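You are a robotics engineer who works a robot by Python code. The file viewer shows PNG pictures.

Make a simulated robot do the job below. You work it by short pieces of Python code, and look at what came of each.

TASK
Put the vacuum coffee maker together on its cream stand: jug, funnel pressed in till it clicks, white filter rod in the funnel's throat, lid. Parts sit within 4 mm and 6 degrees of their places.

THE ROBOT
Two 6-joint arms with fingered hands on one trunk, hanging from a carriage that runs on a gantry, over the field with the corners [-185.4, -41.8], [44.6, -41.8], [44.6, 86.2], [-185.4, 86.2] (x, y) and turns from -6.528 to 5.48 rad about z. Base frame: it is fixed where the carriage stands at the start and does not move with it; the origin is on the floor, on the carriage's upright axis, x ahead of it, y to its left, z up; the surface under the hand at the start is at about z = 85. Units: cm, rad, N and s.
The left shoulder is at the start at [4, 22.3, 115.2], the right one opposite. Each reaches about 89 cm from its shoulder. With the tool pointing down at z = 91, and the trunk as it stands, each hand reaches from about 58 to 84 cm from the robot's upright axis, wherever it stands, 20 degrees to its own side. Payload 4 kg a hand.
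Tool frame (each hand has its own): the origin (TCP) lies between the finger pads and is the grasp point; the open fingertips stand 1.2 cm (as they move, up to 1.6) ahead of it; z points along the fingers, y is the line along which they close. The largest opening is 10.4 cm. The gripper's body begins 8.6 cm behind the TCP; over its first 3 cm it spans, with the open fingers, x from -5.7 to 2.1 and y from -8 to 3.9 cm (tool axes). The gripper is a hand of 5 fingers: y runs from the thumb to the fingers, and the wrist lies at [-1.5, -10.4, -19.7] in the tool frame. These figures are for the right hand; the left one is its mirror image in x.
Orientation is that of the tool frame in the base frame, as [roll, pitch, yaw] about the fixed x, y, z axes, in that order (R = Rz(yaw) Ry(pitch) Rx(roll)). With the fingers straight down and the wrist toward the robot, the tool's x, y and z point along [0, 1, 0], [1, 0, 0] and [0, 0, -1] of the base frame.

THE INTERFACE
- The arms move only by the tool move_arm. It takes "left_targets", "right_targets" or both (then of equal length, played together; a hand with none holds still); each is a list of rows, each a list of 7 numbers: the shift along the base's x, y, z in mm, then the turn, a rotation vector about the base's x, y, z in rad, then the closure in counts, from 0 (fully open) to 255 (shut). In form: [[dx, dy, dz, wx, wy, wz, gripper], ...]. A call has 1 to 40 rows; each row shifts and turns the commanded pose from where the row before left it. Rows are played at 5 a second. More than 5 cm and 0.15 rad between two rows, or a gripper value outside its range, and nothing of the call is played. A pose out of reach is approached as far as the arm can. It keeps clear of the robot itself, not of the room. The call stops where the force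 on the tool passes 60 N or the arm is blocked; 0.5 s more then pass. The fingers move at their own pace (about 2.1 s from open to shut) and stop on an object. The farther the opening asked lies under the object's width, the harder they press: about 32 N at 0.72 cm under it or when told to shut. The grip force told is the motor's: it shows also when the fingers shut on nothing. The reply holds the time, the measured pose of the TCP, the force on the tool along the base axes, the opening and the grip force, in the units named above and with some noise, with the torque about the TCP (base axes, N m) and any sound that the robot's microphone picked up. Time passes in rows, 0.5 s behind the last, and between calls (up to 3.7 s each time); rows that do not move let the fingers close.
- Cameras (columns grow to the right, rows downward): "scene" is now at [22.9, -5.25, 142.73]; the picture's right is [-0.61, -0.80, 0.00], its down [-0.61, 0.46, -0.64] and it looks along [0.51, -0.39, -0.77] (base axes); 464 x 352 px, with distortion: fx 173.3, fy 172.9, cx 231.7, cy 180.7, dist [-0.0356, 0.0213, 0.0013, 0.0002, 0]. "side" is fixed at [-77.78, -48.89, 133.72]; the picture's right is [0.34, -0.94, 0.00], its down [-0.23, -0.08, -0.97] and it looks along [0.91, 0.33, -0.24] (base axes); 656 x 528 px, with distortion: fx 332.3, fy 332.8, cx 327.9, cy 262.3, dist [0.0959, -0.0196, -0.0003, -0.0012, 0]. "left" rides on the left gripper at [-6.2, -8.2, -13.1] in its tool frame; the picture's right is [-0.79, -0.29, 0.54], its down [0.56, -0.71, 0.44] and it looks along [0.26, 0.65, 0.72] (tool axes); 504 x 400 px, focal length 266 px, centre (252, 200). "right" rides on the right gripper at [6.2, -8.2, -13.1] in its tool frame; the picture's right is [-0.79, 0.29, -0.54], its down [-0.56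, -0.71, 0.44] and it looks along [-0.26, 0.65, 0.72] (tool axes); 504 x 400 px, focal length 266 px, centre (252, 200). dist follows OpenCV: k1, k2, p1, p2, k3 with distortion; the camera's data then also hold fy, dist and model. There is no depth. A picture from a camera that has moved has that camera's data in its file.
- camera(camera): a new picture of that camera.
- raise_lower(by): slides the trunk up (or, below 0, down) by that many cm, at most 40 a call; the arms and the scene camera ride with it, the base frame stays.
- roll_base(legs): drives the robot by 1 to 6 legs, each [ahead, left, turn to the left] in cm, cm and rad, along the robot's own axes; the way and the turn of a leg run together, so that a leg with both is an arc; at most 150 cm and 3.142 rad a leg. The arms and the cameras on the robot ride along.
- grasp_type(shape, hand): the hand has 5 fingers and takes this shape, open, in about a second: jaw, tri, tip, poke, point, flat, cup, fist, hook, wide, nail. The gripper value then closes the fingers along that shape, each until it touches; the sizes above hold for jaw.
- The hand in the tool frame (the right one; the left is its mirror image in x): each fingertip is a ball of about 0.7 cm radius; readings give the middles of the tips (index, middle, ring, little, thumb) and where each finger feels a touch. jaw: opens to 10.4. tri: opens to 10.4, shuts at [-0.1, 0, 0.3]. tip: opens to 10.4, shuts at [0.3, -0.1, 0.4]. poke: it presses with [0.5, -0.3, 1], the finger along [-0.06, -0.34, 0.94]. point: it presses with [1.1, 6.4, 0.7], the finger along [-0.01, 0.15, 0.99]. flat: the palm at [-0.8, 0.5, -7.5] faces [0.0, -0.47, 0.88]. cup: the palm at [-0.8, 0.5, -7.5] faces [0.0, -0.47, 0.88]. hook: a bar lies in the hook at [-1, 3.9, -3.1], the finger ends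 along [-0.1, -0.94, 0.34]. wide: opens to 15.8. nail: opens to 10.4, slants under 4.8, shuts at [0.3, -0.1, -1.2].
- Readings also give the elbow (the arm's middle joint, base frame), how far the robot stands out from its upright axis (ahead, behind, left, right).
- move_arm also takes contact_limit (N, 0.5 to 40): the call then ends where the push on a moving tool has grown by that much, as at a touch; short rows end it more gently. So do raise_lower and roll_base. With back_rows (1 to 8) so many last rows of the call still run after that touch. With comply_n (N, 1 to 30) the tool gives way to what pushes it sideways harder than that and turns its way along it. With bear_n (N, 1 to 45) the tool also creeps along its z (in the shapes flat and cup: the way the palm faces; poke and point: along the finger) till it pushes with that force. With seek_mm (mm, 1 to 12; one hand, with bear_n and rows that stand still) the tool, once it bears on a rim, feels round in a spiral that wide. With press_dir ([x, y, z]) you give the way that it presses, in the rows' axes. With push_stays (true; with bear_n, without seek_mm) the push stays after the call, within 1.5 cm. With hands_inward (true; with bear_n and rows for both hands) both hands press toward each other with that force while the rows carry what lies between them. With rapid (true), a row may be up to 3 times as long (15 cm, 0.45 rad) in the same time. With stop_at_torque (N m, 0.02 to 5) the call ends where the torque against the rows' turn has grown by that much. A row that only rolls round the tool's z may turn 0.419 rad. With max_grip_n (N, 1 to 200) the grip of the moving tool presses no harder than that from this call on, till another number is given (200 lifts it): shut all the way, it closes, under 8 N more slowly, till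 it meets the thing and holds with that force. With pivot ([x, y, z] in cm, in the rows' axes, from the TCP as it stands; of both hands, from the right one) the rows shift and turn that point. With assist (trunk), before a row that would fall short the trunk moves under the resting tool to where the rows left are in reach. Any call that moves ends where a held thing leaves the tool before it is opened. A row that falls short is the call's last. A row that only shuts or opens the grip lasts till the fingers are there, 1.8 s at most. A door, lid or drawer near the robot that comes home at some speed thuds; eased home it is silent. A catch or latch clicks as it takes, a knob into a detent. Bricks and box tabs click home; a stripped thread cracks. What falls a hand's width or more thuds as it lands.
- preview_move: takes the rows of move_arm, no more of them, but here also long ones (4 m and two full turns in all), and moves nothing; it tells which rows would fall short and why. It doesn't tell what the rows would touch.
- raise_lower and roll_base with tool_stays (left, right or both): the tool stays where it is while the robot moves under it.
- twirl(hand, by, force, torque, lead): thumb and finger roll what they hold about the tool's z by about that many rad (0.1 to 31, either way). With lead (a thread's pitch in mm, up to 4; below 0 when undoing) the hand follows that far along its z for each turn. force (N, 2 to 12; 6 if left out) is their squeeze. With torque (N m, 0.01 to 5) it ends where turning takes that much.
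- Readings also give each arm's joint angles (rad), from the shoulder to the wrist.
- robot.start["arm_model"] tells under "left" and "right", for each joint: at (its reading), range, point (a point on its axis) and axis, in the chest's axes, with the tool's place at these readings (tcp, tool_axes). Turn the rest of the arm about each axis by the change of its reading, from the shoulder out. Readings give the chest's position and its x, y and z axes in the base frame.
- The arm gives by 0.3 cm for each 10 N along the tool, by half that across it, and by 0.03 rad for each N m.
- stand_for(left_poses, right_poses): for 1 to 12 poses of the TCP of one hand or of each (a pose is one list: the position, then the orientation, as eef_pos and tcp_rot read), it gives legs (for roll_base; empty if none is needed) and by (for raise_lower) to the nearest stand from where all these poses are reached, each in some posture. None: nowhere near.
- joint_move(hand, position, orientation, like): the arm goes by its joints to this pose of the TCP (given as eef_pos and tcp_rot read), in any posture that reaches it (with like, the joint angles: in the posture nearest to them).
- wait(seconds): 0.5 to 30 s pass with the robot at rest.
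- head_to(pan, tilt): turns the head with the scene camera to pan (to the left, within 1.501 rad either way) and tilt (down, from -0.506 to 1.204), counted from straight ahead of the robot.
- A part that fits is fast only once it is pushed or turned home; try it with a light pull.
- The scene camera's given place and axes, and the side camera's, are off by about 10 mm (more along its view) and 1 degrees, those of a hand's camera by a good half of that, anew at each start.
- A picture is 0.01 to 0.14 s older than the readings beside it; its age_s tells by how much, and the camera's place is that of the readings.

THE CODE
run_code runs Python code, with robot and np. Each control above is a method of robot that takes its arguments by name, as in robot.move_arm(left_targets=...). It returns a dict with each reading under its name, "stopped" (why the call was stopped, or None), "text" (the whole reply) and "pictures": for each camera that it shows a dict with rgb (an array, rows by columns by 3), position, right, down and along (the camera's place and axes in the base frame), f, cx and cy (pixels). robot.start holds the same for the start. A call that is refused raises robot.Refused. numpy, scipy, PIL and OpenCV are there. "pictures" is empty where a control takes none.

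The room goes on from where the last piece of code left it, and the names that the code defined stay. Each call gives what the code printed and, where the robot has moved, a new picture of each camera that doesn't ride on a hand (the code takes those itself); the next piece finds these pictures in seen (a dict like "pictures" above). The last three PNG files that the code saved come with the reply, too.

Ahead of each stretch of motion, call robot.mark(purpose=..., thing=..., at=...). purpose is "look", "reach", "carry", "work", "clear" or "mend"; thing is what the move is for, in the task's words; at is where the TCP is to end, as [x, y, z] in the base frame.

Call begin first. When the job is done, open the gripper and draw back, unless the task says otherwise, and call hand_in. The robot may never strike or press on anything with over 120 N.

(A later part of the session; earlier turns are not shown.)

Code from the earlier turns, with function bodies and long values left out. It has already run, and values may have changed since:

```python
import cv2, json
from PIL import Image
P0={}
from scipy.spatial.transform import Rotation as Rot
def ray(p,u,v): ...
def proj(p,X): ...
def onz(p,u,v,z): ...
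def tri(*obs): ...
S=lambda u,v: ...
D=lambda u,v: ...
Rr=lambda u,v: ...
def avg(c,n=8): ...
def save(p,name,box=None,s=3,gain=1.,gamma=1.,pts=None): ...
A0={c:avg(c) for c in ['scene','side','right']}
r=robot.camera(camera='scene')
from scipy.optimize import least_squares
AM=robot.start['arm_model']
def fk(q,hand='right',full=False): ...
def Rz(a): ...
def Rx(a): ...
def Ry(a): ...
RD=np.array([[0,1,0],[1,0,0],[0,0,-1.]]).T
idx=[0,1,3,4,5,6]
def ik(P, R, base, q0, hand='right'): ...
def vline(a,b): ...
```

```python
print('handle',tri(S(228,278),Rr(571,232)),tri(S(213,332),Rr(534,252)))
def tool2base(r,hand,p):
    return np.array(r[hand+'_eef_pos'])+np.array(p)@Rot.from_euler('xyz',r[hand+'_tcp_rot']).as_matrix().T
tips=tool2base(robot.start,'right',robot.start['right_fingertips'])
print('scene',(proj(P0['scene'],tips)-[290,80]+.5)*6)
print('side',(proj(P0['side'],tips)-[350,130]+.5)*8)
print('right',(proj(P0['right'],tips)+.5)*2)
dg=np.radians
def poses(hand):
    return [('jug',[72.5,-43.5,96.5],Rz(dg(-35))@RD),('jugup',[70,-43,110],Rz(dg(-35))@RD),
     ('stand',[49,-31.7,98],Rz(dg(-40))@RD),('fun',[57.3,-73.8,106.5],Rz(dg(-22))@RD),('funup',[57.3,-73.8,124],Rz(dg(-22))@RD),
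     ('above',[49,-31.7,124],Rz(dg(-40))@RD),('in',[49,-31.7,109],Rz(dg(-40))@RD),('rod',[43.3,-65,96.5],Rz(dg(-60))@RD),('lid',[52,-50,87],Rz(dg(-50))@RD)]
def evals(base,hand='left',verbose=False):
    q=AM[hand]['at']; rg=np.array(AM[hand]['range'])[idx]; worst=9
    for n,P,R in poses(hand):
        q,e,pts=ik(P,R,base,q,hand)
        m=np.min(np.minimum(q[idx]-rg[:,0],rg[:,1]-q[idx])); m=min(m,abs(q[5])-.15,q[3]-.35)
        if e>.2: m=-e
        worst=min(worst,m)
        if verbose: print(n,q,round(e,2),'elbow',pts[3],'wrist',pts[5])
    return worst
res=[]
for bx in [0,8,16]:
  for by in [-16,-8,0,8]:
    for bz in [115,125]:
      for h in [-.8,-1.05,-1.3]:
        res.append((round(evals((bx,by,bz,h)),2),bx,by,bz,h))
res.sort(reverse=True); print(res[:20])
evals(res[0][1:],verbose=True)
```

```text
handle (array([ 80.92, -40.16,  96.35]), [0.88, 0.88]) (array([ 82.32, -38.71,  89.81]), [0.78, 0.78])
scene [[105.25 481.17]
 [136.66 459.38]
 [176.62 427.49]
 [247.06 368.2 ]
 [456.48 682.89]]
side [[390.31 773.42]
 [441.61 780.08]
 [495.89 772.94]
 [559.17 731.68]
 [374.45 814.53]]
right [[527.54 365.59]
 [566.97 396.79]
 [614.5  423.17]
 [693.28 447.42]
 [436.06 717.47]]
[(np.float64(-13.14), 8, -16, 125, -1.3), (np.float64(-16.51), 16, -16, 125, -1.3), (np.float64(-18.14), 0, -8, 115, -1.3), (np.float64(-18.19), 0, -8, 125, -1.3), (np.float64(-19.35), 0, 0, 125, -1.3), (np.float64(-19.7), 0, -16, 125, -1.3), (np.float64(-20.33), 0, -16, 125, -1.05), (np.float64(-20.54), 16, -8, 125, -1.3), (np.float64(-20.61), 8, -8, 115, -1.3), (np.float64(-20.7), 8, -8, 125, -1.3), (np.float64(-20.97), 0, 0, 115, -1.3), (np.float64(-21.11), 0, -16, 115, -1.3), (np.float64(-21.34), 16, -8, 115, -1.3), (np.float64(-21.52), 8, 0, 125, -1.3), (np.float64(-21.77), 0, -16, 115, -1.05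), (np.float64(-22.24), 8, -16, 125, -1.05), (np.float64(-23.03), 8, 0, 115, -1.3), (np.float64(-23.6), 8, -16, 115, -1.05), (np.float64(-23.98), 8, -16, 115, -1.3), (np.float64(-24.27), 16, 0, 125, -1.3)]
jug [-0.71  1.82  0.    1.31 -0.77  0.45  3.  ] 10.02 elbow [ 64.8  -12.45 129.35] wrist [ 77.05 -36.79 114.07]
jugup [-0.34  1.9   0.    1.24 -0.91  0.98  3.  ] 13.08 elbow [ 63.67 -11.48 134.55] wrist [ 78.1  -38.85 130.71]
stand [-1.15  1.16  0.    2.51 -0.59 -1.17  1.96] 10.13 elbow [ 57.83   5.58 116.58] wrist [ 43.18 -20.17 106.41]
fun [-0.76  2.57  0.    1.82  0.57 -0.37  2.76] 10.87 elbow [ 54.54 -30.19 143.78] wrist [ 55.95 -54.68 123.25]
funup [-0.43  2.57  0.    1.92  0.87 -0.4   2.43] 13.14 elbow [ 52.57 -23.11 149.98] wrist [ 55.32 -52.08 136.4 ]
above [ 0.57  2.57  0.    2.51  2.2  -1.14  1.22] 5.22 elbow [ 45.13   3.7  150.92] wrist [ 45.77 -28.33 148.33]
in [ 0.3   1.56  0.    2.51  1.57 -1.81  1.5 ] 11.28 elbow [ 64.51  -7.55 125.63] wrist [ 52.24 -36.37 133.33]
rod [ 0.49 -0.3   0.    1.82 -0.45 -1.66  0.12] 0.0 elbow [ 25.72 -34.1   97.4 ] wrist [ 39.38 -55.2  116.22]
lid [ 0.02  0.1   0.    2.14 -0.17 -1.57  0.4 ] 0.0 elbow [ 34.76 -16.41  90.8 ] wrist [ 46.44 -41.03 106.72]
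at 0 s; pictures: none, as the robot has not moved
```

```python
def poses(hand):
    return [('jug',[72.5,-43.5,96.5],Rz(dg(-55))@RD),('jugup',[70,-43,110],Rz(dg(-55))@RD),
     ('stand',[49,-31.7,98],Rz(dg(-40))@RD),('fun',[57.3,-73.8,106.5],Rx(dg(-15))@RD),('funup',[57.3,-73.8,124],Rx(dg(-15))@RD),
     ('above',[49,-31.7,124],Rx(dg(-15))@RD),('in',[49,-31.7,109],Rx(dg(-15))@RD),('rod',[43.3,-65,96.5],Rz(dg(-30))@RD),('lid',[52,-50,87],Rz(dg(-30))@RD)]
res=[]
for bx in [0,8,16,24]:
  for by in [-8,0,8,16]:
    for bz in [115,125]:
      for h in [0,-.3,-.6,-.9]:
        res.append((round(float(evals((bx,by,bz,h),'right')),2),bx,by,bz,h))
res.sort(reverse=True); print(res[:25])
for k in range(3): print(res[k]); evals(res[k][1:],'right',verbose=True)
```

```text
[(-5.66, 24, 16, 125, -0.3), (-7.6, 8, -8, 125, 0), (-7.96, 24, -8, 125, -0.3), (-8.39, 8, -8, 115, 0), (-8.52, 0, -8, 125, 0), (-9.15, 24, 0, 125, -0.3), (-9.27, 8, 0, 125, 0), (-9.27, 0, -8, 115, 0), (-9.29, 16, 0, 125, -0.3), (-9.41, 16, -8, 125, -0.3), (-9.79, 24, -8, 115, -0.3), (-9.84, 0, 0, 125, 0), (-10.36, 16, -8, 115, -0.3), (-11.12, 8, 0, 115, 0), (-11.24, 24, 0, 115, -0.3), (-11.47, 16, 0, 115, -0.3), (-11.68, 24, 8, 125, -0.3), (-11.83, 16, 8, 125, -0.3), (-11.83, 0, 0, 115, 0), (-12.04, 8, 8, 125, 0), (-12.37, 16, -8, 125, 0), (-12.64, 0, 8, 125, 0), (-12.95, 16, 0, 125, 0), (-13.0, 16, 8, 125, 0), (-13.29, 16, 0, 115, 0)]
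(-5.66, 24, 16, 125, -0.3)
jug [ 0.67  0.58  0.    1.4  -2.86  1.51 -2.67] 1.9 elbow [ 35.16 -30.4  104.33] wrist [ 63.39 -37.6  116.31]
jugup [ 0.87  0.63  0.    1.54 -2.86  1.84 -2.7 ] 1.2 elbow [ 37.55 -32.63 109.4 ] wrist [ 61.44 -36.28 129.61]
stand [-0.3   1.89  0.    2.3  -2.27  0.99 -1.61] 0.05 elbow [ 17.4  -39.5  134.41] wrist [ 40.1  -26.09 117.72]
fun [-1.15  2.3   0.    0.48 -2.86 -0.81 -1.4 ] 2.78 elbow [ 34.89 -37.52 131.58] wrist [ 45.08 -66.65 125.25]
funup [-1.14  2.35  0.    0.03 -2.86 -1.21 -1.26] 4.29 elbow [ 36.15 -36.73 132.46] wrist [ 43.41 -66.44 140.02]
above [ 0.45  1.92  0.    2.08 -1.41  1.2  -3.  ] 0.28 elbow [  9.41 -36.71 136.82] wrist [ 38.46 -27.79 143.29]
in [ 0.17  1.69  0.    2.24 -1.85  1.19 -2.78] 2.23 elbow [ 13.33 -39.8  129.55] wrist [ 41.36 -26.38 129.11]
rod [-0.34  1.62  0.    1.21 -1.65  0.66 -3.  ] 5.66 elbow [ 14.33 -40.33 125.58] wrist [ 39.01 -56.32 115.57]
lid [-0.14  1.24  0.    1.49 -2.01  0.77 -2.93] 0.0 elbow [ 12.96 -38.03 113.62] wrist [ 42.21 -46.08 106.72]
(-7.6, 8, -8, 125, 0)
jug [ 0.66  0.51  0.    1.47 -2.86  1.63 -2.37] 6.59 elbow [ 32.89 -47.03 103.17] wrist [ 61.12 -43.84 116.79]
jugup [ 0.85  0.54  0.    1.64 -2.86  1.96 -2.38] 6.08 elbow [ 36.15 -48.1  107.88] wrist [ 58.22 -42.45 129.62]
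stand [ 0.19  0.54  0.    2.44 -2.86  2.01 -2.23] 3.91 elbow [ 20.56 -48.    96.6 ] wrist [ 38.05 -31.15 116.67]
fun [-0.27  1.85  0.    1.42 -1.72  0.66 -3.  ] 3.96 elbow [ 17.46 -63.4  133.22] wrist [ 47.18 -65.26 124.36]
funup [ 0.01  2.01  0.    1.42 -1.6   0.9  -3.  ] 6.44 elbow [ 14.95 -61.46 139.61] wrist [ 45.97 -62.95 140.24]
above [ 0.14  2.57  0.    2.18 -1.01  0.58 -2.67] 5.26 elbow [ 10.86 -49.04 153.99] wrist [ 36.78 -35.65 143.06]
in [-0.21  2.57  0.    2.24 -1.49  0.37 -2.21] 6.23 elbow [ 20.98 -49.04 152.59] wrist [ 39.05 -36.84 130.47]
rod [-0.27  1.68  0.    1.75 -2.07  1.12 -2.2 ] 7.6 elbow [ 15.87 -64.52 127.64] wrist [ 43.75 -57.01 115.98]
lid [-0.06  1.01  0.    1.98 -2.61  1.31 -2.24] 0.0 elbow [ 13.84 -59.44 106.55] wrist [ 42.21 -46.08 106.72]
(-7.96, 24, -8, 125, -0.3)
jug [ 0.49  0.31  0.    1.87 -2.86  1.79 -2.49] 7.45 elbow [ 35.47 -45.92  97.58] wrist [ 60.45 -45.1  116.75]
jugup [ 0.67  0.34  0.    2.05 -2.86  2.01 -2.48] 7.31 elbow [ 39.49 -48.07 101.54] wrist [ 57.21 -43.08 127.1 ]
stand [ 0.1   0.44  0.    2.51 -2.65  2.01 -2.39] 7.66 elbow [ 22.72 -46.4   94.38] wrist [ 42.76 -36.17 116.25]
fun [-0.33  1.99  0.    1.67 -1.67  0.51 -3.  ] 3.54 elbow [ 19.03 -62.7  137.27] wrist [ 47.15 -65.7  124.42]
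funup [-0.01  2.13  0.    1.68 -1.51  0.75 -3.  ] 6.56 elbow [ 15.63 -59.27 143.25] wrist [ 46.32 -62.71 139.88]
above [ 0.42  2.57  0.    2.48 -0.79  0.49 -2.94] 5.94 elbow [  7.14 -45.74 152.6 ] wrist [ 35.11 -36.11 142.58]
in [-0.03  2.57  0.    2.51 -1.36  0.24 -2.48] 7.96 elbow [ 19.53 -49.57 153.74] wrist [ 38.41 -38.98 131.44]
rod [-0.3   1.73  0.    2.01 -2.12  1.03 -2.19] 6.91 elbow [ 15.5  -64.27 129.37] wrist [ 42.82 -57.47 116.03]
lid [-0.17  0.9   0.    2.24 -2.65  1.33 -2.4 ] 0.0 elbow [ 12.66 -56.15 103.53] wrist [ 42.21 -46.08 106.72]
at 0 s; pictures: none, as the robot has not moved
```

```python
def rodr(a,th):
    K=np.array([[0,-a[2],a[1]],[a[2],0,-a[0]],[-a[1],a[0],0]])
    return np.eye(3)+np.sin(th)[:,None,None]*K+(1-np.cos(th))[:,None,None]*(K@K)
def fkb(Q,hand):
    m=AM[hand];N=len(Q);R=np.tile(np.eye(3),(N,1,1));t=np.zeros((N,3));pts=[];axs=[]
    for k,i in enumerate(idx):
        p=np.array(m['point'][i]);a=np.array(m['axis'][i],float);a/=np.linalg.norm(a)
        pts.append(R@p+t);axs.append(R@a)
        Ri=rodr(a,Q[:,k]-m['at'][i]);t=t+np.einsum('nij,nj->ni',R,p-Ri@p);R=R@Ri
    return R@np.array(m['tcp'])+t,R@np.array(m['tool_axes']).T,np.stack(pts,1),np.stack(axs,1)
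def ikb(Pc,Rc,Q,hand,it=40,clip=True):
    rg=np.array(AM[hand]['range'])[idx];Q=Q.copy()
    for k in range(it):
        P,R,pts,axs=fkb(Q,hand)
        e=np.concatenate([Pc-P,25*Rot.from_matrix(Rc@R.transpose(0,2,1)).as_rotvec()],1)
        J=np.concatenate([np.cross(axs,P[:,None]-pts),25*axs],2).transpose(0,2,1)
        lam=(0.02*np.sum(e*e,1)+.01)[:,None,None]
        d=np.linalg.solve(J.transpose(0,2,1)@J+lam*np.eye(6),np.einsum('nij,ni->nj',J,e)[...,None])[...,0]
        d*=np.minimum(1,.6/(np.abs(d).max(1)+1e-9))[:,None]
        Q+=d
        if clip: Q=np.clip(Q,rg[:,0],rg[:,1])
    return Q,np.linalg.norm(e,axis=1),pts
rng=np.random.default_rng(0)
def allik(P,R,base,hand,n=48):
    Rb=Rz(base[3]);Pc=Rb.T@(np.array(P)-np.array(base[:3]));Rc=Rb.T@R
    rg=np.array(AM[hand]['range'])[idx]
    Q,e,pts=ikb(Pc,Rc,rng.uniform(rg[:,0],rg[:,1],(n,6)),hand)
    out=[]
    for q,ee,pt in zip(Q,e,pts):
        if ee<.05 and all(np.abs(q-o[0]).max()>.1 for o in out): out.append((q,pt@Rb.T+np.array(base[:3])))
    return out
for base in [(8,0,120,-.3)]:
  for n,P,R in poses('right'):
    print(n)
    for q,pt in allik(P,R,base,'right'): print('   ',q,'elbow',pt[2])
```

```text
jug
    [ 1.07  0.01  1.    2.78  1.53 -2.58] elbow [ 35.27 -32.32 106.07]
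    [ 1.09 -0.18  0.79 -0.54 -1.42  0.76] elbow [ 37.07 -25.72 107.  ]
jugup
    [ 1.24 -0.19  0.94 -0.53 -1.69  0.63] elbow [ 38.66 -25.92 112.02]
    [ 1.23  0.02  1.15  2.77  1.81 -2.7 ] elbow [ 36.92 -33.04 111.21]
stand
fun
    [ 1.29  0.67  0.59 -2.61  1.34  2.19] elbow [ 24.38 -50.89 115.59]
    [ 1.26  0.49  0.83  0.39 -1.46 -0.72] elbow [ 28.84 -46.88 113.64]
    [-1.05  2.45  0.76  0.15  0.67  1.94] elbow [ 22.16 -50.71 130.47]
funup
above
in
rod
    [-0.59  2.08  1.5  -1.26  0.39 -2.8 ] elbow [  7.69 -54.66 132.31]
    [ 0.36  0.89  1.85  0.72 -1.5   0.41] elbow [  7.21 -51.15 100.83]
    [-0.53  1.99  1.89  1.02 -0.5   1.19] elbow [  5.28 -55.38 130.55]
    [ 0.4   1.1   1.52 -2.17  1.31 -2.97] elbow [  4.54 -54.43 106.87]
lid
    [-1.    2.55  1.84  0.19 -0.41  2.56] elbow [ 24.24 -48.31 132.83]
    [ 0.4   0.57  1.71 -2.72  1.47 -2.87] elbow [ 13.31 -44.35  94.52]
    [ 0.4   0.18  1.81  0.04 -1.58  0.22] elbow [ 18.62 -33.13  89.99]
at 0 s; pictures: none, as the robot has not moved
```

```python
def show(hand,base,P,yaws,tilt=0):
    rg=np.array(AM[hand]['range'])[idx]
    for y in yaws:
        s=allik(P,Rx(dg(tilt))@Rz(dg(y))@RD,base,hand,40)
        print('  ',y,' | '.join(str(q)+' ez%.0f'%pt[2][2] for q,pt in sorted(s,key=lambda a:a[0][0])))
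for hand,base in [('left',(0,-15,125,-.9)),('right',(-5,0,125,-.2))]:
    print(hand,base)
    for n,P,ys in [('jug',[72.5,-43.5,96.5],[-80,-60,-30,0]),('stand',[49,-31.7,98],[-80,-50,-20,10,40]),('above',[49,-31.7,124],[-80,-50,-20,10,40]),('fun',[57.3,-73.8,106.5],[-22,0])]:
        print(n);show(hand,base,P,ys)
```

```text
left (0, -15, 125, -0.9)
jug
   -80 [ 0.87  0.36  1.17  0.63 -1.52 -0.57] ez106 | [ 0.9   0.53  0.86 -2.34  1.37  2.31] ez109
   -60 [ 0.79  0.3   1.3   0.39 -1.47 -0.21] ez104 | [ 0.81  0.52  1.08 -2.52  1.33  2.76] ez107
   -30 [ 0.77  0.18  1.31 -0.04 -1.46  0.28] ez103
   0 [ 0.84  0.08  1.14 -0.42 -1.52  0.78] ez104
stand
   -80 [-0.66  2.07  2.33  0.37 -0.37  1.39] ez136 | [ 0.17  0.5   2.4   0.76 -1.78  0.04] ez96
   -50 [-0.72  2.26  2.43  0.25 -0.75  2.11] ez140 | [ 0.23  0.79  2.24 -2.45  1.66 -2.66] ez102 | [ 0.23  0.05  2.39  0.03 -1.97  0.05] ez92
   -20 [ 0.28 -0.25  2.26 -0.59 -1.88  0.18] ez94
   10 [ 0.33 -0.35  2.08 -0.97 -1.86  0.57] ez95
   40 
above
   -80 [ 0.    2.34  1.97 -0.65  0.67  2.83] ez149
   -50 
   -20 
   10 
   40 
fun
   -22 
   0 
right (-5, 0, 125, -0.2)
jug
   -80 
   -60 
   -30 
   0 
stand
   -80 [ 0.67 -0.19  1.7   2.28  1.99 -2.36] ez100 | [ 0.7  -0.38  1.35 -0.96 -1.8   1.06] ez102
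   -50 [ 0.59 -0.05  1.83  2.68  1.86 -2.71] ez98 | [ 0.6  -0.36  1.59 -0.75 -1.65  0.53] ez100
   -20 [ 0.57 -0.26  1.75 -0.35 -1.67  0.06] ez99
   10 [ 0.6  -0.09  1.79  0.13 -1.77 -0.28] ez98 | [ 0.6   0.27  1.66 -2.65  1.64  2.88] ez99
   40 [ 0.67  0.05  1.69  0.57 -1.88 -0.61] ez100 | [ 0.69  0.3   1.41 -2.35  1.68  2.36] ez102
above
   -80 
   -50 
   -20 
   10 
   40 
fun
   -22 
   0
at 0 s; pictures: none, as the robot has not moved
```

```python
import itertools,time
G=np.array(list(itertools.product([-10,0,10,20,30],[-30,-20,-10,0,10],[125,135,145],[0,-.4,-.8,-1.2,-1.6])),float)
def margins(G,P,R,hand,seed):
    Rb=Rot.from_rotvec(np.c_[np.zeros((len(G),2)),G[:,3]]).as_matrix()
    Pc=np.einsum('nji,nj->ni',Rb,np.array(P)-G[:,:3]);Rc=Rb.transpose(0,2,1)@R
    Q,e,pts=ikb(Pc,Rc,np.tile(seed,(len(G),1)).astype(float),hand,30)
    rg=np.array(AM[hand]['range'])[idx]
    m=np.minimum(Q-rg[:,0],rg[:,1]-Q).min(1)
    m=np.minimum(m,np.abs(Q[:,4])-.2); m=np.minimum(m,Q[:,2]-.4)
    m[e>.1]=-1
    W=np.einsum('nij,nkj->nki',Rb,pts)+G[:,None,:3]
    m[(W[:,2,0]>80)|(W[:,2,1]<-70)|(W[:,2,2]<105)]=-.5
    return m,Q,W
seedB=[.3,.6,1.6,.2,-1.3,.3]
t0=time.time()
for hand in ['left','right']:
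    sets={'jug':[([72.5,-43.5,96.5],Rz(dg(y))@RD) for y in (-65,)],
      'stand':[([49,-31.7,98],Rz(dg(y))@RD) for y in (-70,-40,-10)],
      'above':[([49,-31.7,124],Rz(dg(y))@RD) for y in (-70,-40,-10)],
      'fun':[([57.3,-73.8,106.5],Rz(dg(-22))@RD if hand=='left' else Rx(dg(-20))@RD)],
      'funup':[([57.3,-73.8,120],Rz(dg(-22))@RD if hand=='left' else Rx(dg(-20))@RD)],
      'rod':[([43.3,-65,96.5],Rz(dg(y))@RD) for y in (-70,-40)],
      'lid':[([52,-50,87],Rz(dg(y))@RD) for y in (-70,-40)]}
    M=np.array([np.max([margins(G,P,R,hand,seedB)[0] for P,R in v],0) for v in sets.values()]).T
    o=np.argsort(-M.min(1))[:10]
    print(hand,list(sets),time.time()-t0)
    for i in o: print(G[i],M[i])
```

```text
left ['jug', 'stand', 'above', 'fun', 'funup', 'rod', 'lid'] 3.8680055141448975
[ 30.    0.  135.   -1.6] [ 0.37 -0.5  -0.5   0.02  0.09  0.06 -0.5 ]
[ 30.   0. 125.   0.] [-0.5 -0.5 -1.  -0.5 -1.  -0.5 -0.5]
[ 30.    0.  125.   -0.4] [-0.5 -0.5 -0.5 -1.  -1.  -0.5 -0.5]
[ 30.    0.  125.   -0.8] [-0.5 -0.5 -0.5 -1.  -1.  -0.5 -0.5]
[ 30.    0.  125.   -1.2] [-0.5 -0.5 -1.  -1.  -1.  -0.5 -0.5]
[ 30.    0.  125.   -1.6] [-0.5  -0.5  -1.    0.11 -0.32 -0.5  -0.5 ]
[ 30.   0. 135.   0.] [-0.5 -0.5 -1.  -0.5 -1.  -0.5 -1. ]
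[ 30.    0.  135.   -0.4] [-1.  -1.  -1.  -1.  -1.  -0.5 -0.5]
[ 30.    0.  135.   -0.8] [-1.  -1.  -1.  -1.  -1.  -1.  -0.5]
[ 30.  -10.  135.   -0.8] [-1.  -1.  -1.  -1.  -1.  -0.5 -0.5]
right ['jug', 'stand', 'above', 'fun', 'funup', 'rod', 'lid'] 7.5137529373168945
[ 20.  -10.  125.   -0.8] [-0.5  -0.5  -0.5   0.25  0.25 -0.5  -0.5 ]
[ 20. -20. 125.   0.] [-0.5 -0.5 -0.5 -0.5 -0.5 -0.5 -0.5]
[ 20.  -20.  125.   -0.8] [-0.5  -0.5  -0.5   0.02  0.05 -0.5  -0.5 ]
[ 10. -20. 135.   0.] [ 0.15 -0.5  -0.5  -0.5  -0.5   0.19 -0.5 ]
[ 30.  -10.  125.   -0.4] [-0.5  -0.5  -0.5   0.4   0.13 -0.5  -0.5 ]
[ 30.  -10.  125.   -0.8] [-0.5 -0.5 -0.5 -0.5  0.  -0.5 -0.5]
[ 30.  -10.  145.   -1.6] [-1. -1. -1. -1. -1. -1. -1.]
[ 30.   0. 125.   0.] [-0.5 -0.5 -1.  -1.  -1.  -1.  -0.5]
[ 30.    0.  125.   -0.4] [-0.5  -0.5  -1.    0.63  0.2  -0.5  -0.5 ]
[ 30.    0.  125.   -0.8] [-0.5  -0.5  -1.    0.42  0.25 -0.5  -0.5 ]
at 0 s; pictures: none, as the robot has not moved
```

```python
for hand in ['right']:
  for z in [96.5,124]:
    for bz in [115,125,135,145,154]:
        for d in [45,55,65,75,85]:
            s=allik([d,-22,z],RD,(0,0,bz,0),hand,48)
            print(z,bz,d,' | '.join(str(q)+' e%s'%pt[2].round() for q,pt in sorted(s,key=lambda a:a[0][0])))
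```

```text
96.5 115 45 
96.5 115 55 [ 0.69 -0.2   1.97 -0.22 -2.   -0.08] e[ 28. -15.  91.]
96.5 115 65 [ 0.86 -0.13  1.56 -0.13 -1.77  0.  ] e[ 32. -18.  95.]
96.5 115 75 [ 1.12 -0.09  0.98 -0.08 -1.46  0.05] e[ 36. -19. 103.]
96.5 115 85 
96.5 125 45 [ 0.26  0.43  2.25 -2.73  1.81 -2.87] e[ 15. -37.  96.] | [ 0.26 -0.3   2.28 -0.29 -1.86 -0.2 ] e[ 15. -12.  94.]
96.5 125 55 [ 0.46 -0.19  1.94 -0.19 -1.74 -0.07] e[ 22. -16.  96.]
96.5 125 65 [ 0.68 -0.13  1.52 -0.13 -1.56  0.01] e[ 28. -18. 100.]
96.5 125 75 [ 0.98 -0.09  0.93 -0.09 -1.27  0.06] e[ 34. -19. 109.]
96.5 125 85 
96.5 135 45 [ 0.04 -0.25  2.15 -0.21 -1.53 -0.14] e[  8. -14. 102.] | [ 0.04  0.36  2.13 -2.84  1.49 -2.95] e[  8. -35. 103.]
96.5 135 55 [ 0.29 -0.17  1.81 -0.16 -1.45 -0.04] e[ 17. -16. 103.]
96.5 135 65 [ 0.56 -0.12  1.39 -0.12 -1.3   0.02] e[ 25. -18. 108.]
96.5 135 75 [ 0.93 -0.08  0.71 -0.1  -1.    0.08] e[ 33. -19. 117.]
96.5 135 85 
96.5 145 45 [-0.08 -0.19  1.93 -0.15 -1.2  -0.07] e[  4. -16. 111.]
96.5 145 55 [ 0.2  -0.14  1.6  -0.14 -1.15 -0.  ] e[ 14. -18. 112.]
96.5 145 65 [ 0.51 -0.1   1.14 -0.12 -1.01  0.05] e[ 23. -19. 117.]
96.5 145 75 
96.5 145 85 
96.5 154 45 [-0.09 -0.14  1.65 -0.14 -0.91 -0.01] e[  4. -17. 120.]
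96.5 154 55 [ 0.2  -0.11  1.3  -0.13 -0.86  0.04] e[ 14. -18. 121.]
96.5 154 65 [ 0.57 -0.08  0.73 -0.14 -0.66  0.1 ] e[ 25. -19. 127.]
96.5 154 75 
96.5 154 85 
124 115 45 
124 115 55 
124 115 65 
124 115 75 
124 115 85 
124 125 45 
124 125 55 
124 125 65 
124 125 75 [ 1.52 -0.08  0.72 -0.05 -1.61  0.06] e[ 38. -19. 126.]
124 125 85 
124 135 45 
124 135 55 
124 135 65 [ 1.02 -0.13  1.52 -0.13 -1.9   0.01] e[ 35. -18. 120.]
124 135 75 [ 1.27 -0.09  0.93 -0.07 -1.56  0.05] e[ 38. -19. 128.]
124 135 85 
124 145 45 
124 145 55 [ 0.62 -0.2   1.97 -0.22 -1.94 -0.08] e[ 26. -15. 119.]
124 145 65 [ 0.81 -0.13  1.56 -0.13 -1.72  0.  ] e[ 31. -18. 124.]
124 145 75 [ 1.08 -0.09  0.98 -0.09 -1.42  0.05] e[ 36. -19. 132.]
124 145 85 
124 154 45 [ 0.22  0.43  2.24 -2.75  1.76 -2.88] e[ 14. -36. 124.] | [ 0.22 -0.3   2.27 -0.28 -1.81 -0.19] e[ 14. -12. 123.]
124 154 55 [ 0.43 -0.19  1.92 -0.19 -1.7  -0.07] e[ 21. -16. 125.]
124 154 65 [ 0.66 -0.13  1.51 -0.13 -1.52  0.01] e[ 27. -18. 129.]
124 154 75 [ 0.97 -0.09  0.91 -0.09 -1.23  0.06] e[ 34. -19. 137.]
124 154 85
at 0 s; pictures: none, as the robot has not moved
```

```python
D2=lambda u,v:(P0['side'],u/2-.25,v/2-.25)
c1=tri(S(773,570),D2(960,672),Rr(560,715));print('card bottom far',c1)
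c2=onz(*D2(1000,850),85.5);print('bottom near',c2)
def onx(p,u,v,x):
    o,r=ray(p,u,v); return o+r*(x-o[0])/r[0]
print('top far',onx(*D2(1097,522),c1[0][0]),'top near',onx(*D2(1238,632),c2[0]))
def margins(G,P,R,hand,seed):
    Rb=Rot.from_rotvec(np.c_[np.zeros((len(G),2)),G[:,3]]).as_matrix()
    Pc=np.einsum('nji,nj->ni',Rb,np.array(P)-G[:,:3]);Rc=Rb.transpose(0,2,1)@R
    Q,e,pts=ikb(Pc,Rc,np.tile(seed,(len(G),1)).astype(float),hand,30)
    rg=np.array(AM[hand]['range'])[idx]
    m=np.minimum(Q-rg[:,0],rg[:,1]-Q); m[:,1]+=.15; m=m.min(1)
    m=np.minimum(m,np.abs(Q[:,4])-.2); m=np.minimum(m,Q[:,2]-.4)
    m[e>.1]=-1
    W=np.einsum('nij,nkj->nki',Rb,pts)+G[:,None,:3]
    m=np.minimum(m,(W[:,2,2]-105-np.clip(-55-W[:,2,1],0,20))/20)
    return m,Q,W
Zs=[130,135,140,145,150,154]
XY=list(itertools.product([-12,-8,-4,0,4,8],[-40,-35,-30,-25,-20],[.2,0,-.2,-.4]))
G=np.array([(x,y,z,h) for x,y,h in XY for z in Zs],float)
hand='right'
sets={'jug':[([72.8,-43.7,96.5],Rz(dg(y))@RD) for y in (-45,)],
  'stand':[([49,-31.7,98],Rz(dg(y))@RD) for y in (-30,0,20)],
  'above':[([49,-31.7,124],Rz(dg(y))@Rx(dg(-15))@RD) for y in (0,20,40)],
  'fun':[([57.3,-73.8,106.5],Rx(dg(-15))@RD)],
  'funup':[([57.3,-73.8,120],Rx(dg(-15))@RD)],
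  'rod':[([43.3,-65,96.5],Rz(dg(y))@RD) for y in (-20,0)],
  'lid':[([52,-50,87],Rz(dg(y))@RD) for y in (-20,0)]}
M=np.array([np.max([margins(G,P,R,hand,seedB)[0] for P,R in v],0) for v in sets.values()]).T.reshape(len(XY),len(Zs),-1)
sc=M.max(1).min(1)
for i in np.argsort(-sc)[:4]:
    print(XY[i],list(sets)); print(M[i])
```

```text
card bottom far (array([ 33.08, -61.65,  84.53]), [0.32, 0.63, 0.94])
bottom near [-10.74 -61.34  85.5 ]
top far [ 33.08 -76.   110.18] top near [-10.74 -75.89 111.03]
(-4, -20, 0.2) ['jug', 'stand', 'above', 'fun', 'funup', 'rod', 'lid']
[[ 0.33 -0.29 -1.   -0.18  0.02 -1.   -0.31]
 [ 0.26 -0.1  -1.   -0.01  0.18 -1.   -0.1 ]
 [ 0.03  0.17 -1.    0.17  0.38  0.22  0.12]
 [-1.    0.32 -1.    0.39  0.55  0.33  0.35]
 [-1.    0.45  0.12  0.64  0.71  0.51  0.52]
 [-1.    0.46  0.24  0.65  0.86  0.53  0.35]]
(0, -20, 0.2) ['jug', 'stand', 'above', 'fun', 'funup', 'rod', 'lid']
[[ 0.12 -0.36 -1.   -1.   -1.   -1.   -0.36]
 [ 0.32 -0.08 -1.   -1.   -1.   -1.   -0.09]
 [ 0.45  0.13 -1.    0.37 -1.   -1.    0.12]
 [ 0.24  0.3  -1.    0.38 -1.    0.35  0.34]
 [-0.23  0.41  0.08  0.56 -1.    0.53  0.54]
 [-1.    0.42  0.21  0.62  0.67  0.49  0.39]]
(-8, -20, 0.2) ['jug', 'stand', 'above', 'fun', 'funup', 'rod', 'lid']
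[[-0.23 -0.18 -1.   -0.12  0.25 -1.   -0.3 ]
 [-1.    0.    0.01  0.07  0.32 -1.   -0.08]
 [-1.    0.2   0.12  0.28  0.44  0.15  0.15]
 [-1.    0.36  0.15  0.53  0.61  0.27  0.39]
 [-1.    0.48  0.24  0.73  0.77  0.53  0.47]
 [-1.    0.49  0.29  0.61  0.85  0.55  0.27]]
(-12, -40, 0.2) ['jug', 'stand', 'above', 'fun', 'funup', 'rod', 'lid']
[[-1.   -1.   -1.   -0.54 -0.07 -0.8  -0.22]
 [-1.   -1.   -1.   -0.39 -0.02 -0.59  0.01]
 [-1.   -1.   -1.   -0.21  0.06 -0.36  0.25]
 [-1.   -1.   -1.    0.01  0.18 -0.11  0.43]
 [-1.   -1.   -1.    0.25  0.34  0.15  0.24]
 [-1.    0.18 -1.    0.47  0.49  0.36 -1.  ]]
at 0 s; pictures: none, as the robot has not moved
```

```python
def track(poses,base,q,hand='right',n=8,verbose=True):
    rg=np.array(AM[hand]['range'])[idx];Rb=Rz(base[3]);q=np.array(q,float)[None];prev=None
    for nm,P,R in poses:
        P=np.array(P,float);mm=9;ez=999
        steps=[(P,R)] if prev is None else [(prev[0]+(P-prev[0])*s,Rot.from_rotvec(Rot.from_matrix(R@prev[1].T).as_rotvec()*s).as_matrix()@prev[1]) for s in np.linspace(0,1,n+1)[1:]]
        em=0
        for p,r in steps:
            q,e,pts=ikb(Rb.T@(p-np.array(base[:3])),Rb.T@r,q,hand,25);em=max(em,e[0])
            mm=min(mm,np.minimum(q[0]-rg[:,0],rg[:,1]-q[0]).min())
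        W=pts[0]@Rb.T+np.array(base[:3]);prev=(P,R)
        if verbose: print(nm,q[0],'err %.2f marg %.2f'%(em,mm),'elbow',W[2].round(),'wrist',W[4].round())
    return q[0]
for b in [(-3,-22,138,0),(-3,-24,138,0.1)]:
    print(b)
    q=track([('pre',[70,-42,112],Rz(dg(-40))@RD),('jug',[72.8,-43.7,96.5],Rz(dg(-45))@RD),('up',[70,-42,102],Rz(dg(-40))@RD),('stand',[49,-31.7,98],Rz(dg(-10))@RD)],b,seedB)
    b2=(b[0],b[1],152,b[3])
    q=track([('st',[49,-31.7,115],Rz(dg(-10))@RD),('pref',[57.3,-70,118],Rx(dg(-15))@RD),('fun',[57.3,-73.8,106.5],Rx(dg(-15))@RD),('funup',[57.3,-72,123],Rx(dg(-15))@RD),('above',[49,-31.7,124],Rz(dg(10))@Rx(dg(-15))@RD),('in',[49,-31.7,109],Rz(dg(10))@Rx(dg(-15))@RD),('rod',[43.3,-65,96.5],Rz(dg(-15))@RD),('rodab',[49,-31.7,126],RD),('lid',[52,-50,87],Rz(dg(-10))@RD)],b2,q)
qB=track([('pre',[70,-20,115],Rz(dg(-35))@RD)],(0,0,138,0),seedB)
qA=np.array(AM['right']['at'])[idx]
Q=qA+np.linspace(0,1,11)[:,None]*(qB-qA)
P,R,pts,_=fkb(Q,'right')
for i in range(11): print(P[i]+[0,0,138],'z axis',R[i][:,2],'elbow',pts[i,2]+[0,0,138],'wrist',pts[i,4]+[0,0,138])
```

```text
(-3, -22, 138, 0)
pre [ 1.01 -0.24  0.84 -0.61 -1.43  0.83] err 0.00 marg 0.16 elbow [ 31. -36. 123.] wrist [ 61. -36. 132.]
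jug [ 1.29 -0.18  0.03 -0.76 -0.87  1.37] err 25.29 marg 0.00 elbow [ 35. -39. 135.] wrist [ 66. -38. 131.]
up [ 1.36 -0.2   0.03 -0.7  -0.92  1.27] err 13.05 marg 0.00 elbow [ 35. -37. 134.] wrist [ 66. -36. 130.]
stand [ 1.66 -0.4   0.03 -0.36 -1.08  0.79] err 40.83 marg 0.00 elbow [ 32. -31. 144.] wrist [ 63. -24. 147.]
st [ 1.81 -0.4   0.03 -0.24 -1.18  0.71] err 44.66 marg 0.00 elbow [ 31. -31. 163.] wrist [ 61. -24. 170.]
pref [ 1.91  0.42  0.03 -0.04 -0.86 -0.51] err 48.00 marg 0.00 elbow [ 30. -58. 165.] wrist [ 54. -77. 172.]
fun [ 1.71  0.47  0.03  0.19 -0.52 -0.76] err 48.91 marg 0.00 elbow [ 31. -60. 159.] wrist [ 56. -80. 160.]
funup [ 1.99  0.46  0.03 -0.07 -0.94 -0.53] err 47.96 marg 0.00 elbow [ 28. -60. 167.] wrist [ 51. -79. 176.]
above [ 2.13 -0.4   0.03 -0.09 -1.37  0.21] err 49.01 marg 0.00 elbow [ 26. -31. 171.] wrist [ 53. -24. 187.]
in [ 1.11 -0.4   0.03 -0.81 -0.99  0.62] err 47.90 marg 0.00 elbow [ 31. -31. 141.] wrist [ 59. -23. 130.]
rod [ 1.78  0.67  0.03  0.44 -0.8  -0.88] err 63.34 marg 0.00 elbow [ 27. -66. 161.] wrist [ 48. -89. 160.]
rodab [ 2.33 -0.4   0.03  0.11 -1.47  0.29] err 61.06 marg 0.00 elbow [ 22. -31. 176.] wrist [ 46. -24. 195.]
lid [ 1.03  0.04  0.03 -0.1   0.38  0.2 ] err 53.51 marg 0.00 elbow [ 32. -46. 137.] wrist [ 58. -53. 120.]
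(-3, -24, 138, 0.1)
pre [ 0.95 -0.17  0.99 -0.6  -1.51  0.82] err 0.00 marg 0.23 elbow [ 32. -37. 121.] wrist [ 61. -36. 132.]
jug [ 1.08 -0.11  0.2  -0.7  -1.    1.28] err 0.00 marg 0.16 elbow [ 34. -39. 124.] wrist [ 64. -37. 116.]
up [ 0.85 -0.16  0.84 -0.62 -1.3   0.94] err 0.00 marg 0.24 elbow [ 30. -38. 118.] wrist [ 61. -36. 122.]
stand [ 0.15 -0.4   1.79 -0.71 -1.27  0.15] err 9.72 marg 0.00 elbow [ 10. -32. 107.] wrist [ 39. -36. 117.]
st [ 0.2  -0.4   1.84 -0.74 -1.34  0.1 ] err 11.37 marg 0.00 elbow [ 11. -32. 122.] wrist [ 39. -37. 134.]
pref [ 0.34  0.57  1.66  0.28 -1.36  0.03] err 2.90 marg 0.00 elbow [ 17. -63. 126.] wrist [ 47. -66. 137.]
fun [ 0.28  0.53  1.34  0.28 -1.01 -0.04] err 0.00 marg 0.69 elbow [ 16. -62. 124.] wrist [ 47. -70. 126.]
funup [ 0.39  0.67  1.69  0.38 -1.44  0.04] err 0.00 marg 0.56 elbow [ 18. -66. 128.] wrist [ 47. -68. 142.]
above [ 0.36 -0.4   1.95 -0.89 -1.49 -0.48] err 18.45 marg 0.00 elbow [ 16. -31. 123.] wrist [ 39. -37. 143.]
in [ 0.11 -0.4   1.71 -0.73 -1.12 -0.23] err 17.77 marg 0.00 elbow [  8. -32. 121.] wrist [ 39. -35. 127.]
rod [-0.2   0.44  1.65  0.12 -0.86  0.53] err 3.65 marg 0.00 elbow [  2. -61. 121.] wrist [ 33. -64. 116.]
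rodab [ 0.42 -0.4   2.   -0.7  -1.68 -0.19] err 12.75 marg 0.00 elbow [ 18. -31. 124.] wrist [ 39. -38. 146.]
lid [ 0.19  0.03  1.03 -0.24 -0.6   0.43] err 7.16 marg 0.00 elbow [ 13. -46. 119.] wrist [ 41. -50. 107.]
pre [ 0.94 -0.26  1.11 -0.59 -1.55  0.64] err 0.00 marg 0.15 elbow [ 33. -14. 121.] wrist [ 61. -15. 135.]
[ 28.56 -34.74 141.14] z axis [ 0.  0. -1.] elbow [  2.34 -56.4  143.24] wrist [ 18.12 -36.24 160.86]
[ 34.68 -27.41 147.69] z axis [ 0.16  0.58 -0.8 ] elbow [  7.56 -56.64 139.02] wrist [ 21.27 -39.41 160.97]
[ 38.29 -24.33 157.69] z axis [ 0.15  0.96 -0.25] elbow [ 12.76 -55.57 134.9 ] wrist [ 25.16 -42.27 160.14]
[ 41.1  -27.41 167.45] z axis [0.05 0.91 0.41] elbow [ 17.74 -53.22 131.04] wrist [ 29.76 -44.4  158.36]
[ 45.1  -35.59 173.05] z axis [-0.02  0.45  0.89] elbow [ 22.29 -49.68 127.57] wrist [ 34.96 -45.41 155.71]
[ 51.36 -45.3  171.91] z axis [ 0.05 -0.2   0.98] elbow [ 26.24 -45.1  124.65] wrist [ 40.52 -44.94 152.35]
[ 59.36 -52.17 163.88] z axis [ 0.22 -0.73  0.65] elbow [ 29.44 -39.64 122.35] wrist [ 46.13 -42.7  148.54]
[ 67.22 -52.93 151.02] z axis [ 0.38 -0.92  0.07] elbow [ 31.76 -33.52 120.78] wrist [ 51.38 -38.54 144.55]
[ 72.61 -46.65 136.62] z axis [ 0.41 -0.76 -0.5 ] elbow [ 33.09 -26.97 119.97] wrist [ 55.83 -32.45 140.71]
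[ 73.75 -34.73 123.89] z axis [ 0.27 -0.39 -0.88] elbow [ 33.38 -20.24 119.96] wrist [ 59.04 -24.57 137.33]
[ 70. -20. 115.] z axis [ 0.  0. -1.] elbow [ 32.61 -13.59 120.72] wrist [ 60.59 -15.24 134.72]
at 0 s; pictures: none, as the robot has not moved
```

```python
def margins(G,P,R,hand,seed):
    Rb=Rot.from_rotvec(np.c_[np.zeros((len(G),2)),G[:,3]]).as_matrix()
    Pc=np.einsum('nji,nj->ni',Rb,np.array(P)-G[:,:3]);Rc=Rb.transpose(0,2,1)@R
    Q,e,pts=ikb(Pc,Rc,np.tile(seed,(len(G),1)).astype(float),hand,30,clip=False)
    rg=np.array(AM[hand]['range'])[idx]
    m=np.minimum(Q-rg[:,0],rg[:,1]-Q); m[:,1]+=.1; m=m.min(1)
    m=np.minimum(m,-Q[:,4]-.2); m=np.minimum(m,Q[:,2]-.4)
    m[e>.1]=-1
    W=np.einsum('nij,nkj->nki',Rb,pts)+G[:,None,:3]
    m=np.minimum(m,(W[:,2,2]-103-np.clip(-58-W[:,2,1],0,20)*1.3)/20)
    return m,Q,W
Zs=[130,135,140,145,150,154]
XY=list(itertools.product([-12,-8,-4,0,4],[-25,-20,-15,-10,-5,0],[.4,.3,.2,.1,0,-.1]))
G=np.array([(x,y,z,h) for x,y,h in XY for z in Zs],float)
sets={'jug':[([72.8,-43.7,96.5],Rz(dg(y))@RD) for y in (-45,)],
  'stand':[([49,-31.7,98],Rz(dg(y))@RD) for y in (-30,0,20)],
  'above':[([49,-31.7,124],Rz(dg(y))@Rx(dg(-15))@RD) for y in (0,20,40)],
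  'fun':[([57.3,-73.8,106.5],Rx(dg(-15))@RD)],
  'funup':[([57.3,-73.8,120],Rx(dg(-15))@RD)],
  'rod':[([43.3,-65,96.5],Rz(dg(y))@RD) for y in (-20,0)],
  'rodab':[([49,-31.7,126],Rz(dg(y))@RD) for y in (-20,0,20)],
  'lid':[([52,-50,87],Rz(dg(y))@RD) for y in (-20,0)]}
M=np.array([np.max([margins(G,P,R,hand,seedB)[0] for P,R in v],0) for v in sets.values()]).T.reshape(len(XY),len(Zs),-1)
sc=M.max(1).min(1)
for i in np.argsort(-sc)[:6]:
    print(XY[i],list(sets)); print(M[i])
```

```text
(-4, -5, 0.2) ['jug', 'stand', 'above', 'fun', 'funup', 'rod', 'rodab', 'lid']
[[ 0.35  0.01 -0.1   0.74  0.52 -1.   -0.19  0.3 ]
 [ 0.2   0.16  0.08  0.7   0.43 -1.    0.    0.38]
 [-0.16  0.33  0.16  0.61  0.75 -1.    0.18  0.5 ]
 [-1.    0.52  0.16  0.47  0.73  0.24  0.2   0.54]
 [-1.    0.73  0.2   0.22  0.67  0.29  0.22  0.37]
 [-1.    0.73  0.27 -1.    0.6   0.29  0.26  0.25]]
(-4, 0, 0.2) ['jug', 'stand', 'above', 'fun', 'funup', 'rod', 'rodab', 'lid']
[[ 0.25  0.35  0.27  0.34  0.04 -1.    0.1   0.46]
 [ 0.04  0.43  0.05  0.26  0.04 -1.    0.28  0.49]
 [-1.    0.53  0.16 -0.03  0.34  0.04  0.19  0.52]
 [-1.    0.66  0.17 -1.    0.33  0.23  0.19  0.47]
 [-1.    0.76  0.21 -1.    0.22  0.35  0.22  0.35]
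 [-1.    0.71  0.28 -1.   -1.    0.36  0.3   0.06]]
(0, 0, 0.1) ['jug', 'stand', 'above', 'fun', 'funup', 'rod', 'rodab', 'lid']
[[ 0.42  0.11  0.05  0.55  0.43 -1.   -0.08  0.29]
 [ 0.31  0.22  0.15  0.5   0.52 -1.    0.14  0.38]
 [ 0.07  0.37  0.13  0.4   0.56 -0.28  0.18  0.51]
 [-1.    0.55  0.14  0.18  0.54  0.3   0.18  0.51]
 [-1.    0.74  0.17 -1.    0.48  0.39  0.2   0.39]
 [-1.    0.75  0.23 -1.    0.38  0.42  0.23  0.2 ]]
(-4, -10, 0.2) ['jug', 'stand', 'above', 'fun', 'funup', 'rod', 'rodab', 'lid']
[[ 0.41 -0.22 -0.31  0.6   0.62 -1.   -0.41  0.12]
 [ 0.27 -0.02 -0.23  0.78  0.57 -1.   -0.29  0.24]
 [ 0.02  0.2  -0.11  0.77  0.82 -1.   -0.16  0.4 ]
 [-1.    0.42  0.03  0.69  0.88  0.36 -0.03  0.54]
 [-1.    0.66  0.18  0.61  0.81  0.38  0.11  0.43]
 [-1.    0.68  0.27  0.44  0.76  0.34  0.23  0.27]]
(-8, -15, 0.3) ['jug', 'stand', 'above', 'fun', 'funup', 'rod', 'rodab', 'lid']
[[ 0.23 -0.22 -0.25 -1.    0.85 -1.   -0.35  0.1 ]
 [ 0.04 -0.02 -0.17  0.63 -1.   -1.   -0.28  0.23]
 [-1.    0.2  -0.07  0.71 -1.   -1.   -0.17  0.39]
 [-1.    0.43  0.04  0.67 -1.    0.41 -0.04  0.53]
 [-1.    0.66  0.18  0.59  0.72  0.42  0.11  0.45]
 [-1.    0.67  0.3   0.52  0.71  0.37  0.22  0.27]]
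(-4, -15, 0.2) ['jug', 'stand', 'above', 'fun', 'funup', 'rod', 'rodab', 'lid']
[[ 0.42 -0.2  -0.22  0.25  0.44 -1.   -0.32 -0.06]
 [ 0.29 -0.   -0.12  0.42  0.6  -1.   -0.24  0.11]
 [ 0.06  0.21 -0.01  0.61  0.8  -1.   -0.14  0.3 ]
 [-1.    0.39  0.11  0.75  0.9   0.51 -0.02  0.51]
 [-1.    0.55  0.19  0.66  0.85  0.49  0.11  0.48]
 [-1.    0.54  0.28  0.58  0.81  0.43  0.22  0.31]]
at 0 s; pictures: none, as the robot has not moved
```

```python
def track(poses,base,q,hand='right',n=8,verbose=True):
    rg=np.array(AM[hand]['range'])[idx];Rb=Rz(base[3]);q=np.array(q,float)[None];prev=None
    for nm,P,R in poses:
        P=np.array(P,float);mm=9;em=0
        steps=[(P,R)] if prev is None else [(prev[0]+(P-prev[0])*s,Rot.from_rotvec(Rot.from_matrix(R@prev[1].T).as_rotvec()*s).as_matrix()@prev[1]) for s in np.linspace(0,1,n+1)[1:]]
        for p,r in steps:
            q2,e,pts=ikb(Rb.T@(p-np.array(base[:3])),Rb.T@r,q,hand,30,clip=False);em=max(em,e[0])
            if e[0]<.1:q=q2
            mm=min(mm,np.minimum(q[0]-rg[:,0],rg[:,1]-q[0]).min())
        W=pts[0]@Rb.T+np.array(base[:3]);prev=(P,R)
        if verbose: print('%6s'%nm,q[0],'err %.2f marg %.2f'%(em,mm),'elbow',W[2].round(),'wrist',W[4].round())
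    return q[0]
for b in [(0,0,134,0),(-2,-4,134,0.12)]:
    print(b)
    q=track([('pre',[68,-41,110],Rz(dg(-45))@RD),('jug',[72.8,-43.7,96.5],Rz(dg(-45))@RD),('up',[70,-42,102],Rz(dg(-45))@RD),('stand',[49,-31.7,98],Rz(dg(-30))@RD)],b,seedB)
    b2=(b[0],b[1],146,b[3])
    q=track([('st',[49,-31.7,112],Rz(dg(-30))@RD),('pref',[57.3,-70,118],Rx(dg(-15))@RD),('fun',[57.3,-73.8,106.5],Rx(dg(-15))@RD),('funup',[57.3,-72,123],Rx(dg(-15))@RD),('above',[49,-31.7,124],Rz(dg(20))@Rx(dg(-15))@RD),('in',[49,-31.7,109],Rz(dg(20))@Rx(dg(-15))@RD),('up',[49,-35,118],Rz(dg(10))@Rx(dg(-15))@RD),('rod',[43.3,-65,96.5],Rz(dg(-40))@RD),('rodab',[49,-31.7,126],Rz(dg(10))@RD),('lid',[52,-50,87],Rz(dg(-25))@RD)],b2,q)
r=robot.preview_move(right_targets=[[400,-60,-80,0,0,-.78,0]]);print(r['text'])
```

```text
(0, 0, 134, 0)
   pre [ 0.9   0.14  1.17 -0.31 -1.56  0.62] err 0.00 marg 0.45 elbow [ 33. -27. 115.] wrist [ 60. -35. 130.]
   jug [ 1.02  0.15  0.46 -0.37 -1.    0.8 ] err 0.00 marg 0.43 elbow [ 35. -27. 119.] wrist [ 64. -37. 116.]
    up [ 0.88  0.14  0.94 -0.32 -1.32  0.7 ] err 0.00 marg 0.52 elbow [ 32. -27. 115.] wrist [ 62. -36. 122.]
 stand [ 0.19 -0.02  2.   -0.32 -1.61  0.41] err 0.00 marg 0.38 elbow [ 13. -22. 101.] wrist [ 39. -28. 118.]
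    st [ 0.22 -0.02  2.03 -0.33 -1.67  0.39] err 0.00 marg 0.34 elbow [ 15. -22. 113.] wrist [ 39. -28. 132.]
  pref [ 0.74  0.81  1.03  0.65 -1.2  -0.49] err 0.00 marg 0.34 elbow [ 22. -47. 130.] wrist [ 47. -66. 137.]
   fun [ 0.89  0.74  0.57  0.66 -0.93 -0.76] err 3.20 marg 0.53 elbow [ 30. -44. 140.] wrist [ 47. -68. 126.]
 funup [ 0.9   0.82  0.94  0.62 -1.28 -0.57] err 0.57 marg 0.52 elbow [ 24. -48. 134.] wrist [ 47. -68. 142.]
 above [ 0.44  0.2   2.26  0.22 -1.99 -0.29] err 0.00 marg 0.02 elbow [ 21. -29. 117.] wrist [ 38. -32. 143.]
    in [ 0.11  0.15  2.09  0.14 -1.51 -0.36] err 0.00 marg 0.08 elbow [ 11. -28. 113.] wrist [ 38. -32. 128.]
    up [ 0.28  0.25  2.19  0.14 -1.78 -0.17] err 0.00 marg 0.23 elbow [ 16. -31. 115.] wrist [ 38. -33. 137.]
   rod [-0.06  0.8   1.36  0.39 -0.84  0.75] err 0.00 marg 0.35 elbow [  6. -47. 122.] wrist [ 34. -59. 116.]
 rodab [ 0.47  0.4   2.25  0.56 -2.    0.19] err 0.00 marg 0.01 elbow [ 21. -36. 119.] wrist [ 39. -35. 146.]
   lid [ 0.22  0.37  1.08  0.13 -0.72  0.39] err 0.00 marg 0.19 elbow [ 14. -35. 115.] wrist [ 42. -47. 107.]
(-2, -4, 134, 0.12)
   pre [ 0.85  0.21  1.25 -0.3  -1.63  0.69] err 0.00 marg 0.38 elbow [ 33. -30. 114.] wrist [ 60. -35. 130.]
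   jug [ 0.92  0.22  0.66 -0.33 -1.12  0.84] err 0.00 marg 0.43 elbow [ 34. -30. 116.] wrist [ 64. -37. 116.]
    up [ 0.81  0.22  1.04 -0.3  -1.39  0.77] err 0.00 marg 0.61 elbow [ 32. -30. 113.] wrist [ 62. -36. 122.]
 stand [ 0.16  0.02  2.03 -0.35 -1.64  0.52] err 0.00 marg 0.36 elbow [ 13. -25. 100.] wrist [ 39. -28. 118.]
    st [ 0.19  0.02  2.06 -0.36 -1.7   0.5 ] err 0.00 marg 0.30 elbow [ 14. -25. 113.] wrist [ 39. -28. 132.]
  pref [ 0.42  1.02  1.27  0.8  -1.14 -0.22] err 0.00 marg 0.30 elbow [ 18. -54. 131.] wrist [ 47. -66. 137.]
   fun [ 0.56  0.86  0.81  0.78 -0.89 -0.55] err 0.00 marg 0.77 elbow [ 22. -50. 129.] wrist [ 47. -70. 126.]
 funup [ 0.56  1.04  1.21  0.82 -1.24 -0.3 ] err 0.00 marg 0.77 elbow [ 20. -54. 133.] wrist [ 47. -68. 142.]
 above [ 0.4   0.25  2.3   0.19 -2.   -0.19] err 0.00 marg 0.01 elbow [ 21. -32. 116.] wrist [ 38. -32. 143.]
    in [ 0.06  0.19  2.13  0.09 -1.5  -0.24] err 0.00 marg 0.07 elbow [ 11. -32. 112.] wrist [ 38. -32. 128.]
    up [ 0.22  0.31  2.24  0.11 -1.79 -0.05] err 0.00 marg 0.22 elbow [ 16. -35. 115.] wrist [ 38. -33. 137.]
   rod [-0.32  0.93  1.49  0.34 -0.8   1.09] err 0.00 marg 0.29 elbow [  4. -53. 125.] wrist [ 34. -59. 116.]
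 rodab [-0.41  2.1   2.34  0.78 -0.62  1.45] err 7.79 marg 0.17 elbow [ 18. -54. 161.] wrist [ 39. -35. 146.]
   lid [-1.81  2.49  1.07 -0.46 -0.38  3.6 ] err 0.00 marg -0.66 elbow [ 33. -43. 137.] wrist [ 42. -47. 107.]
right hand would fall short: row 1 (row 1: joint 2 at its end (1 is at the shoulder); short by 17.1 cm and 0.332 rad; another posture of the arm reaches the last pose; with assist the robot looks for a place from which the rows are in reach)
right fingertips at the last pose, as now bent (base frame): [[73.5, -44.0, 110.0], [72.1, -45.6, 109.9], [70.6, -47.1, 110.3], [68.6, -48.5, 112.1], [64.4, -36.6, 110.1]]
at 0 s; pictures: scene, side
```

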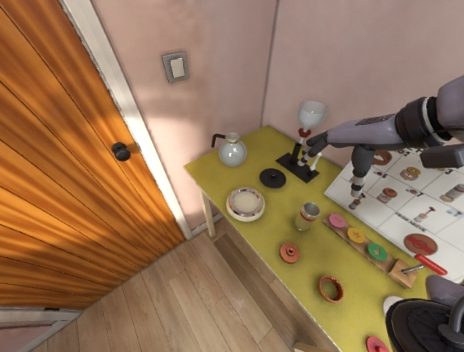

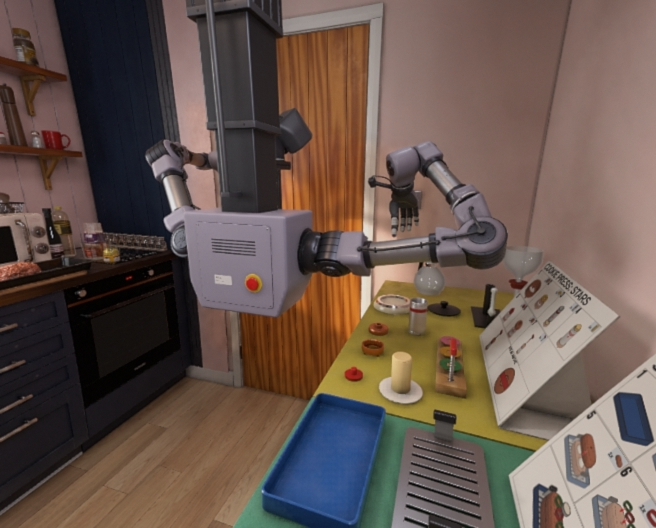

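```python
LOG=[]
def snap(tag,cams=('scene','side','right'),n=4):
    d={c:avg(c,n) for c in cams}; d['tag']=tag; d['r']=last; LOG.append(d); return d
def brief(r):
    global last
    last=r
    print({k:r[k] for k in r if k.startswith('right') or k in('t','stopped','chest position','robot x, y, heading') or not (k.startswith('left') or k in ('text','pictures','chest axes','stands out','trunk travel left (down, up)','head pan, tilt'))})
    return r
LOG.append(dict(A0,tag='start',r=robot.start))
robot.mark(purpose='reach',thing='jug',at=[67,-39.5,112])
r=brief(robot.raise_lower(by=19))
r=brief(robot.grasp_type(shape='tri',hand='right'))
L1=snap('raised')
save(L1['right'],'a.png',None,2)
save(L1['scene'],'b.png',(170,130,350,310),6,1.2,.8)
save(L1['side'],'c.png',(360,220,560,360),6,1.2,.8)
```

```text
{'stopped': None, 't': 2.9, 'right_eef_pos': [28.57, -34.85, 137.2], 'right_tcp_rot': [3.14, -0.001, 1.571], 'right_wrist_force': [0.0, -0.4, 0.1], 'right_ft_torque': [0.02, 0.0, -0.01], 'right_opening': 10.34, 'right_grip_force': 0.1, 'right_shape': 'jaw', 'right_fingertips': [[1.13, 5.79, 0.23], [-0.95, 5.91, 0.43], [-3.1, 5.9, 0.04], [-5.5, 5.44, -1.79], [0.04, -5.89, 0.17]], 'right_joint angles': [0.888, 1.707, 0.0, 2.178, -1.321, 1.691, -2.536], 'right_elbow': [2.05, -56.3, 139.34], 'robot x, y, heading': [-0.22, -0.15, 0.002], 'chest position': [0.02, 0.07, 134.14]}
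{'stopped': None, 't': 3.8, 'right_eef_pos': [28.55, -34.86, 137.21], 'right_tcp_rot': [3.141, -0.001, 1.571], 'right_wrist_force': [0.2, -0.8, 0.1], 'right_ft_torque': [0.0, -0.01, 0.04], 'right_opening': 10.36, 'right_grip_force': 0.1, 'right_shape': 'tri', 'right_fingertips': [[1.13, 5.79, 0.23], [-0.95, 5.91, 0.43], [-2.61, -0.72, -5.0], [-4.3, -1.06, -5.52], [0.04, -5.89, 0.17]], 'right_joint angles': [0.888, 1.709, 0.0, 2.176, -1.319, 1.691, -2.536], 'right_elbow': [2.19, -56.51, 139.54], 'robot x, y, heading': [-0.22, -0.15, 0.002], 'chest position': [0.02, 0.07, 134.14]}
at 4 s; pictures: scene, side, a.png, b.png, c.png
```

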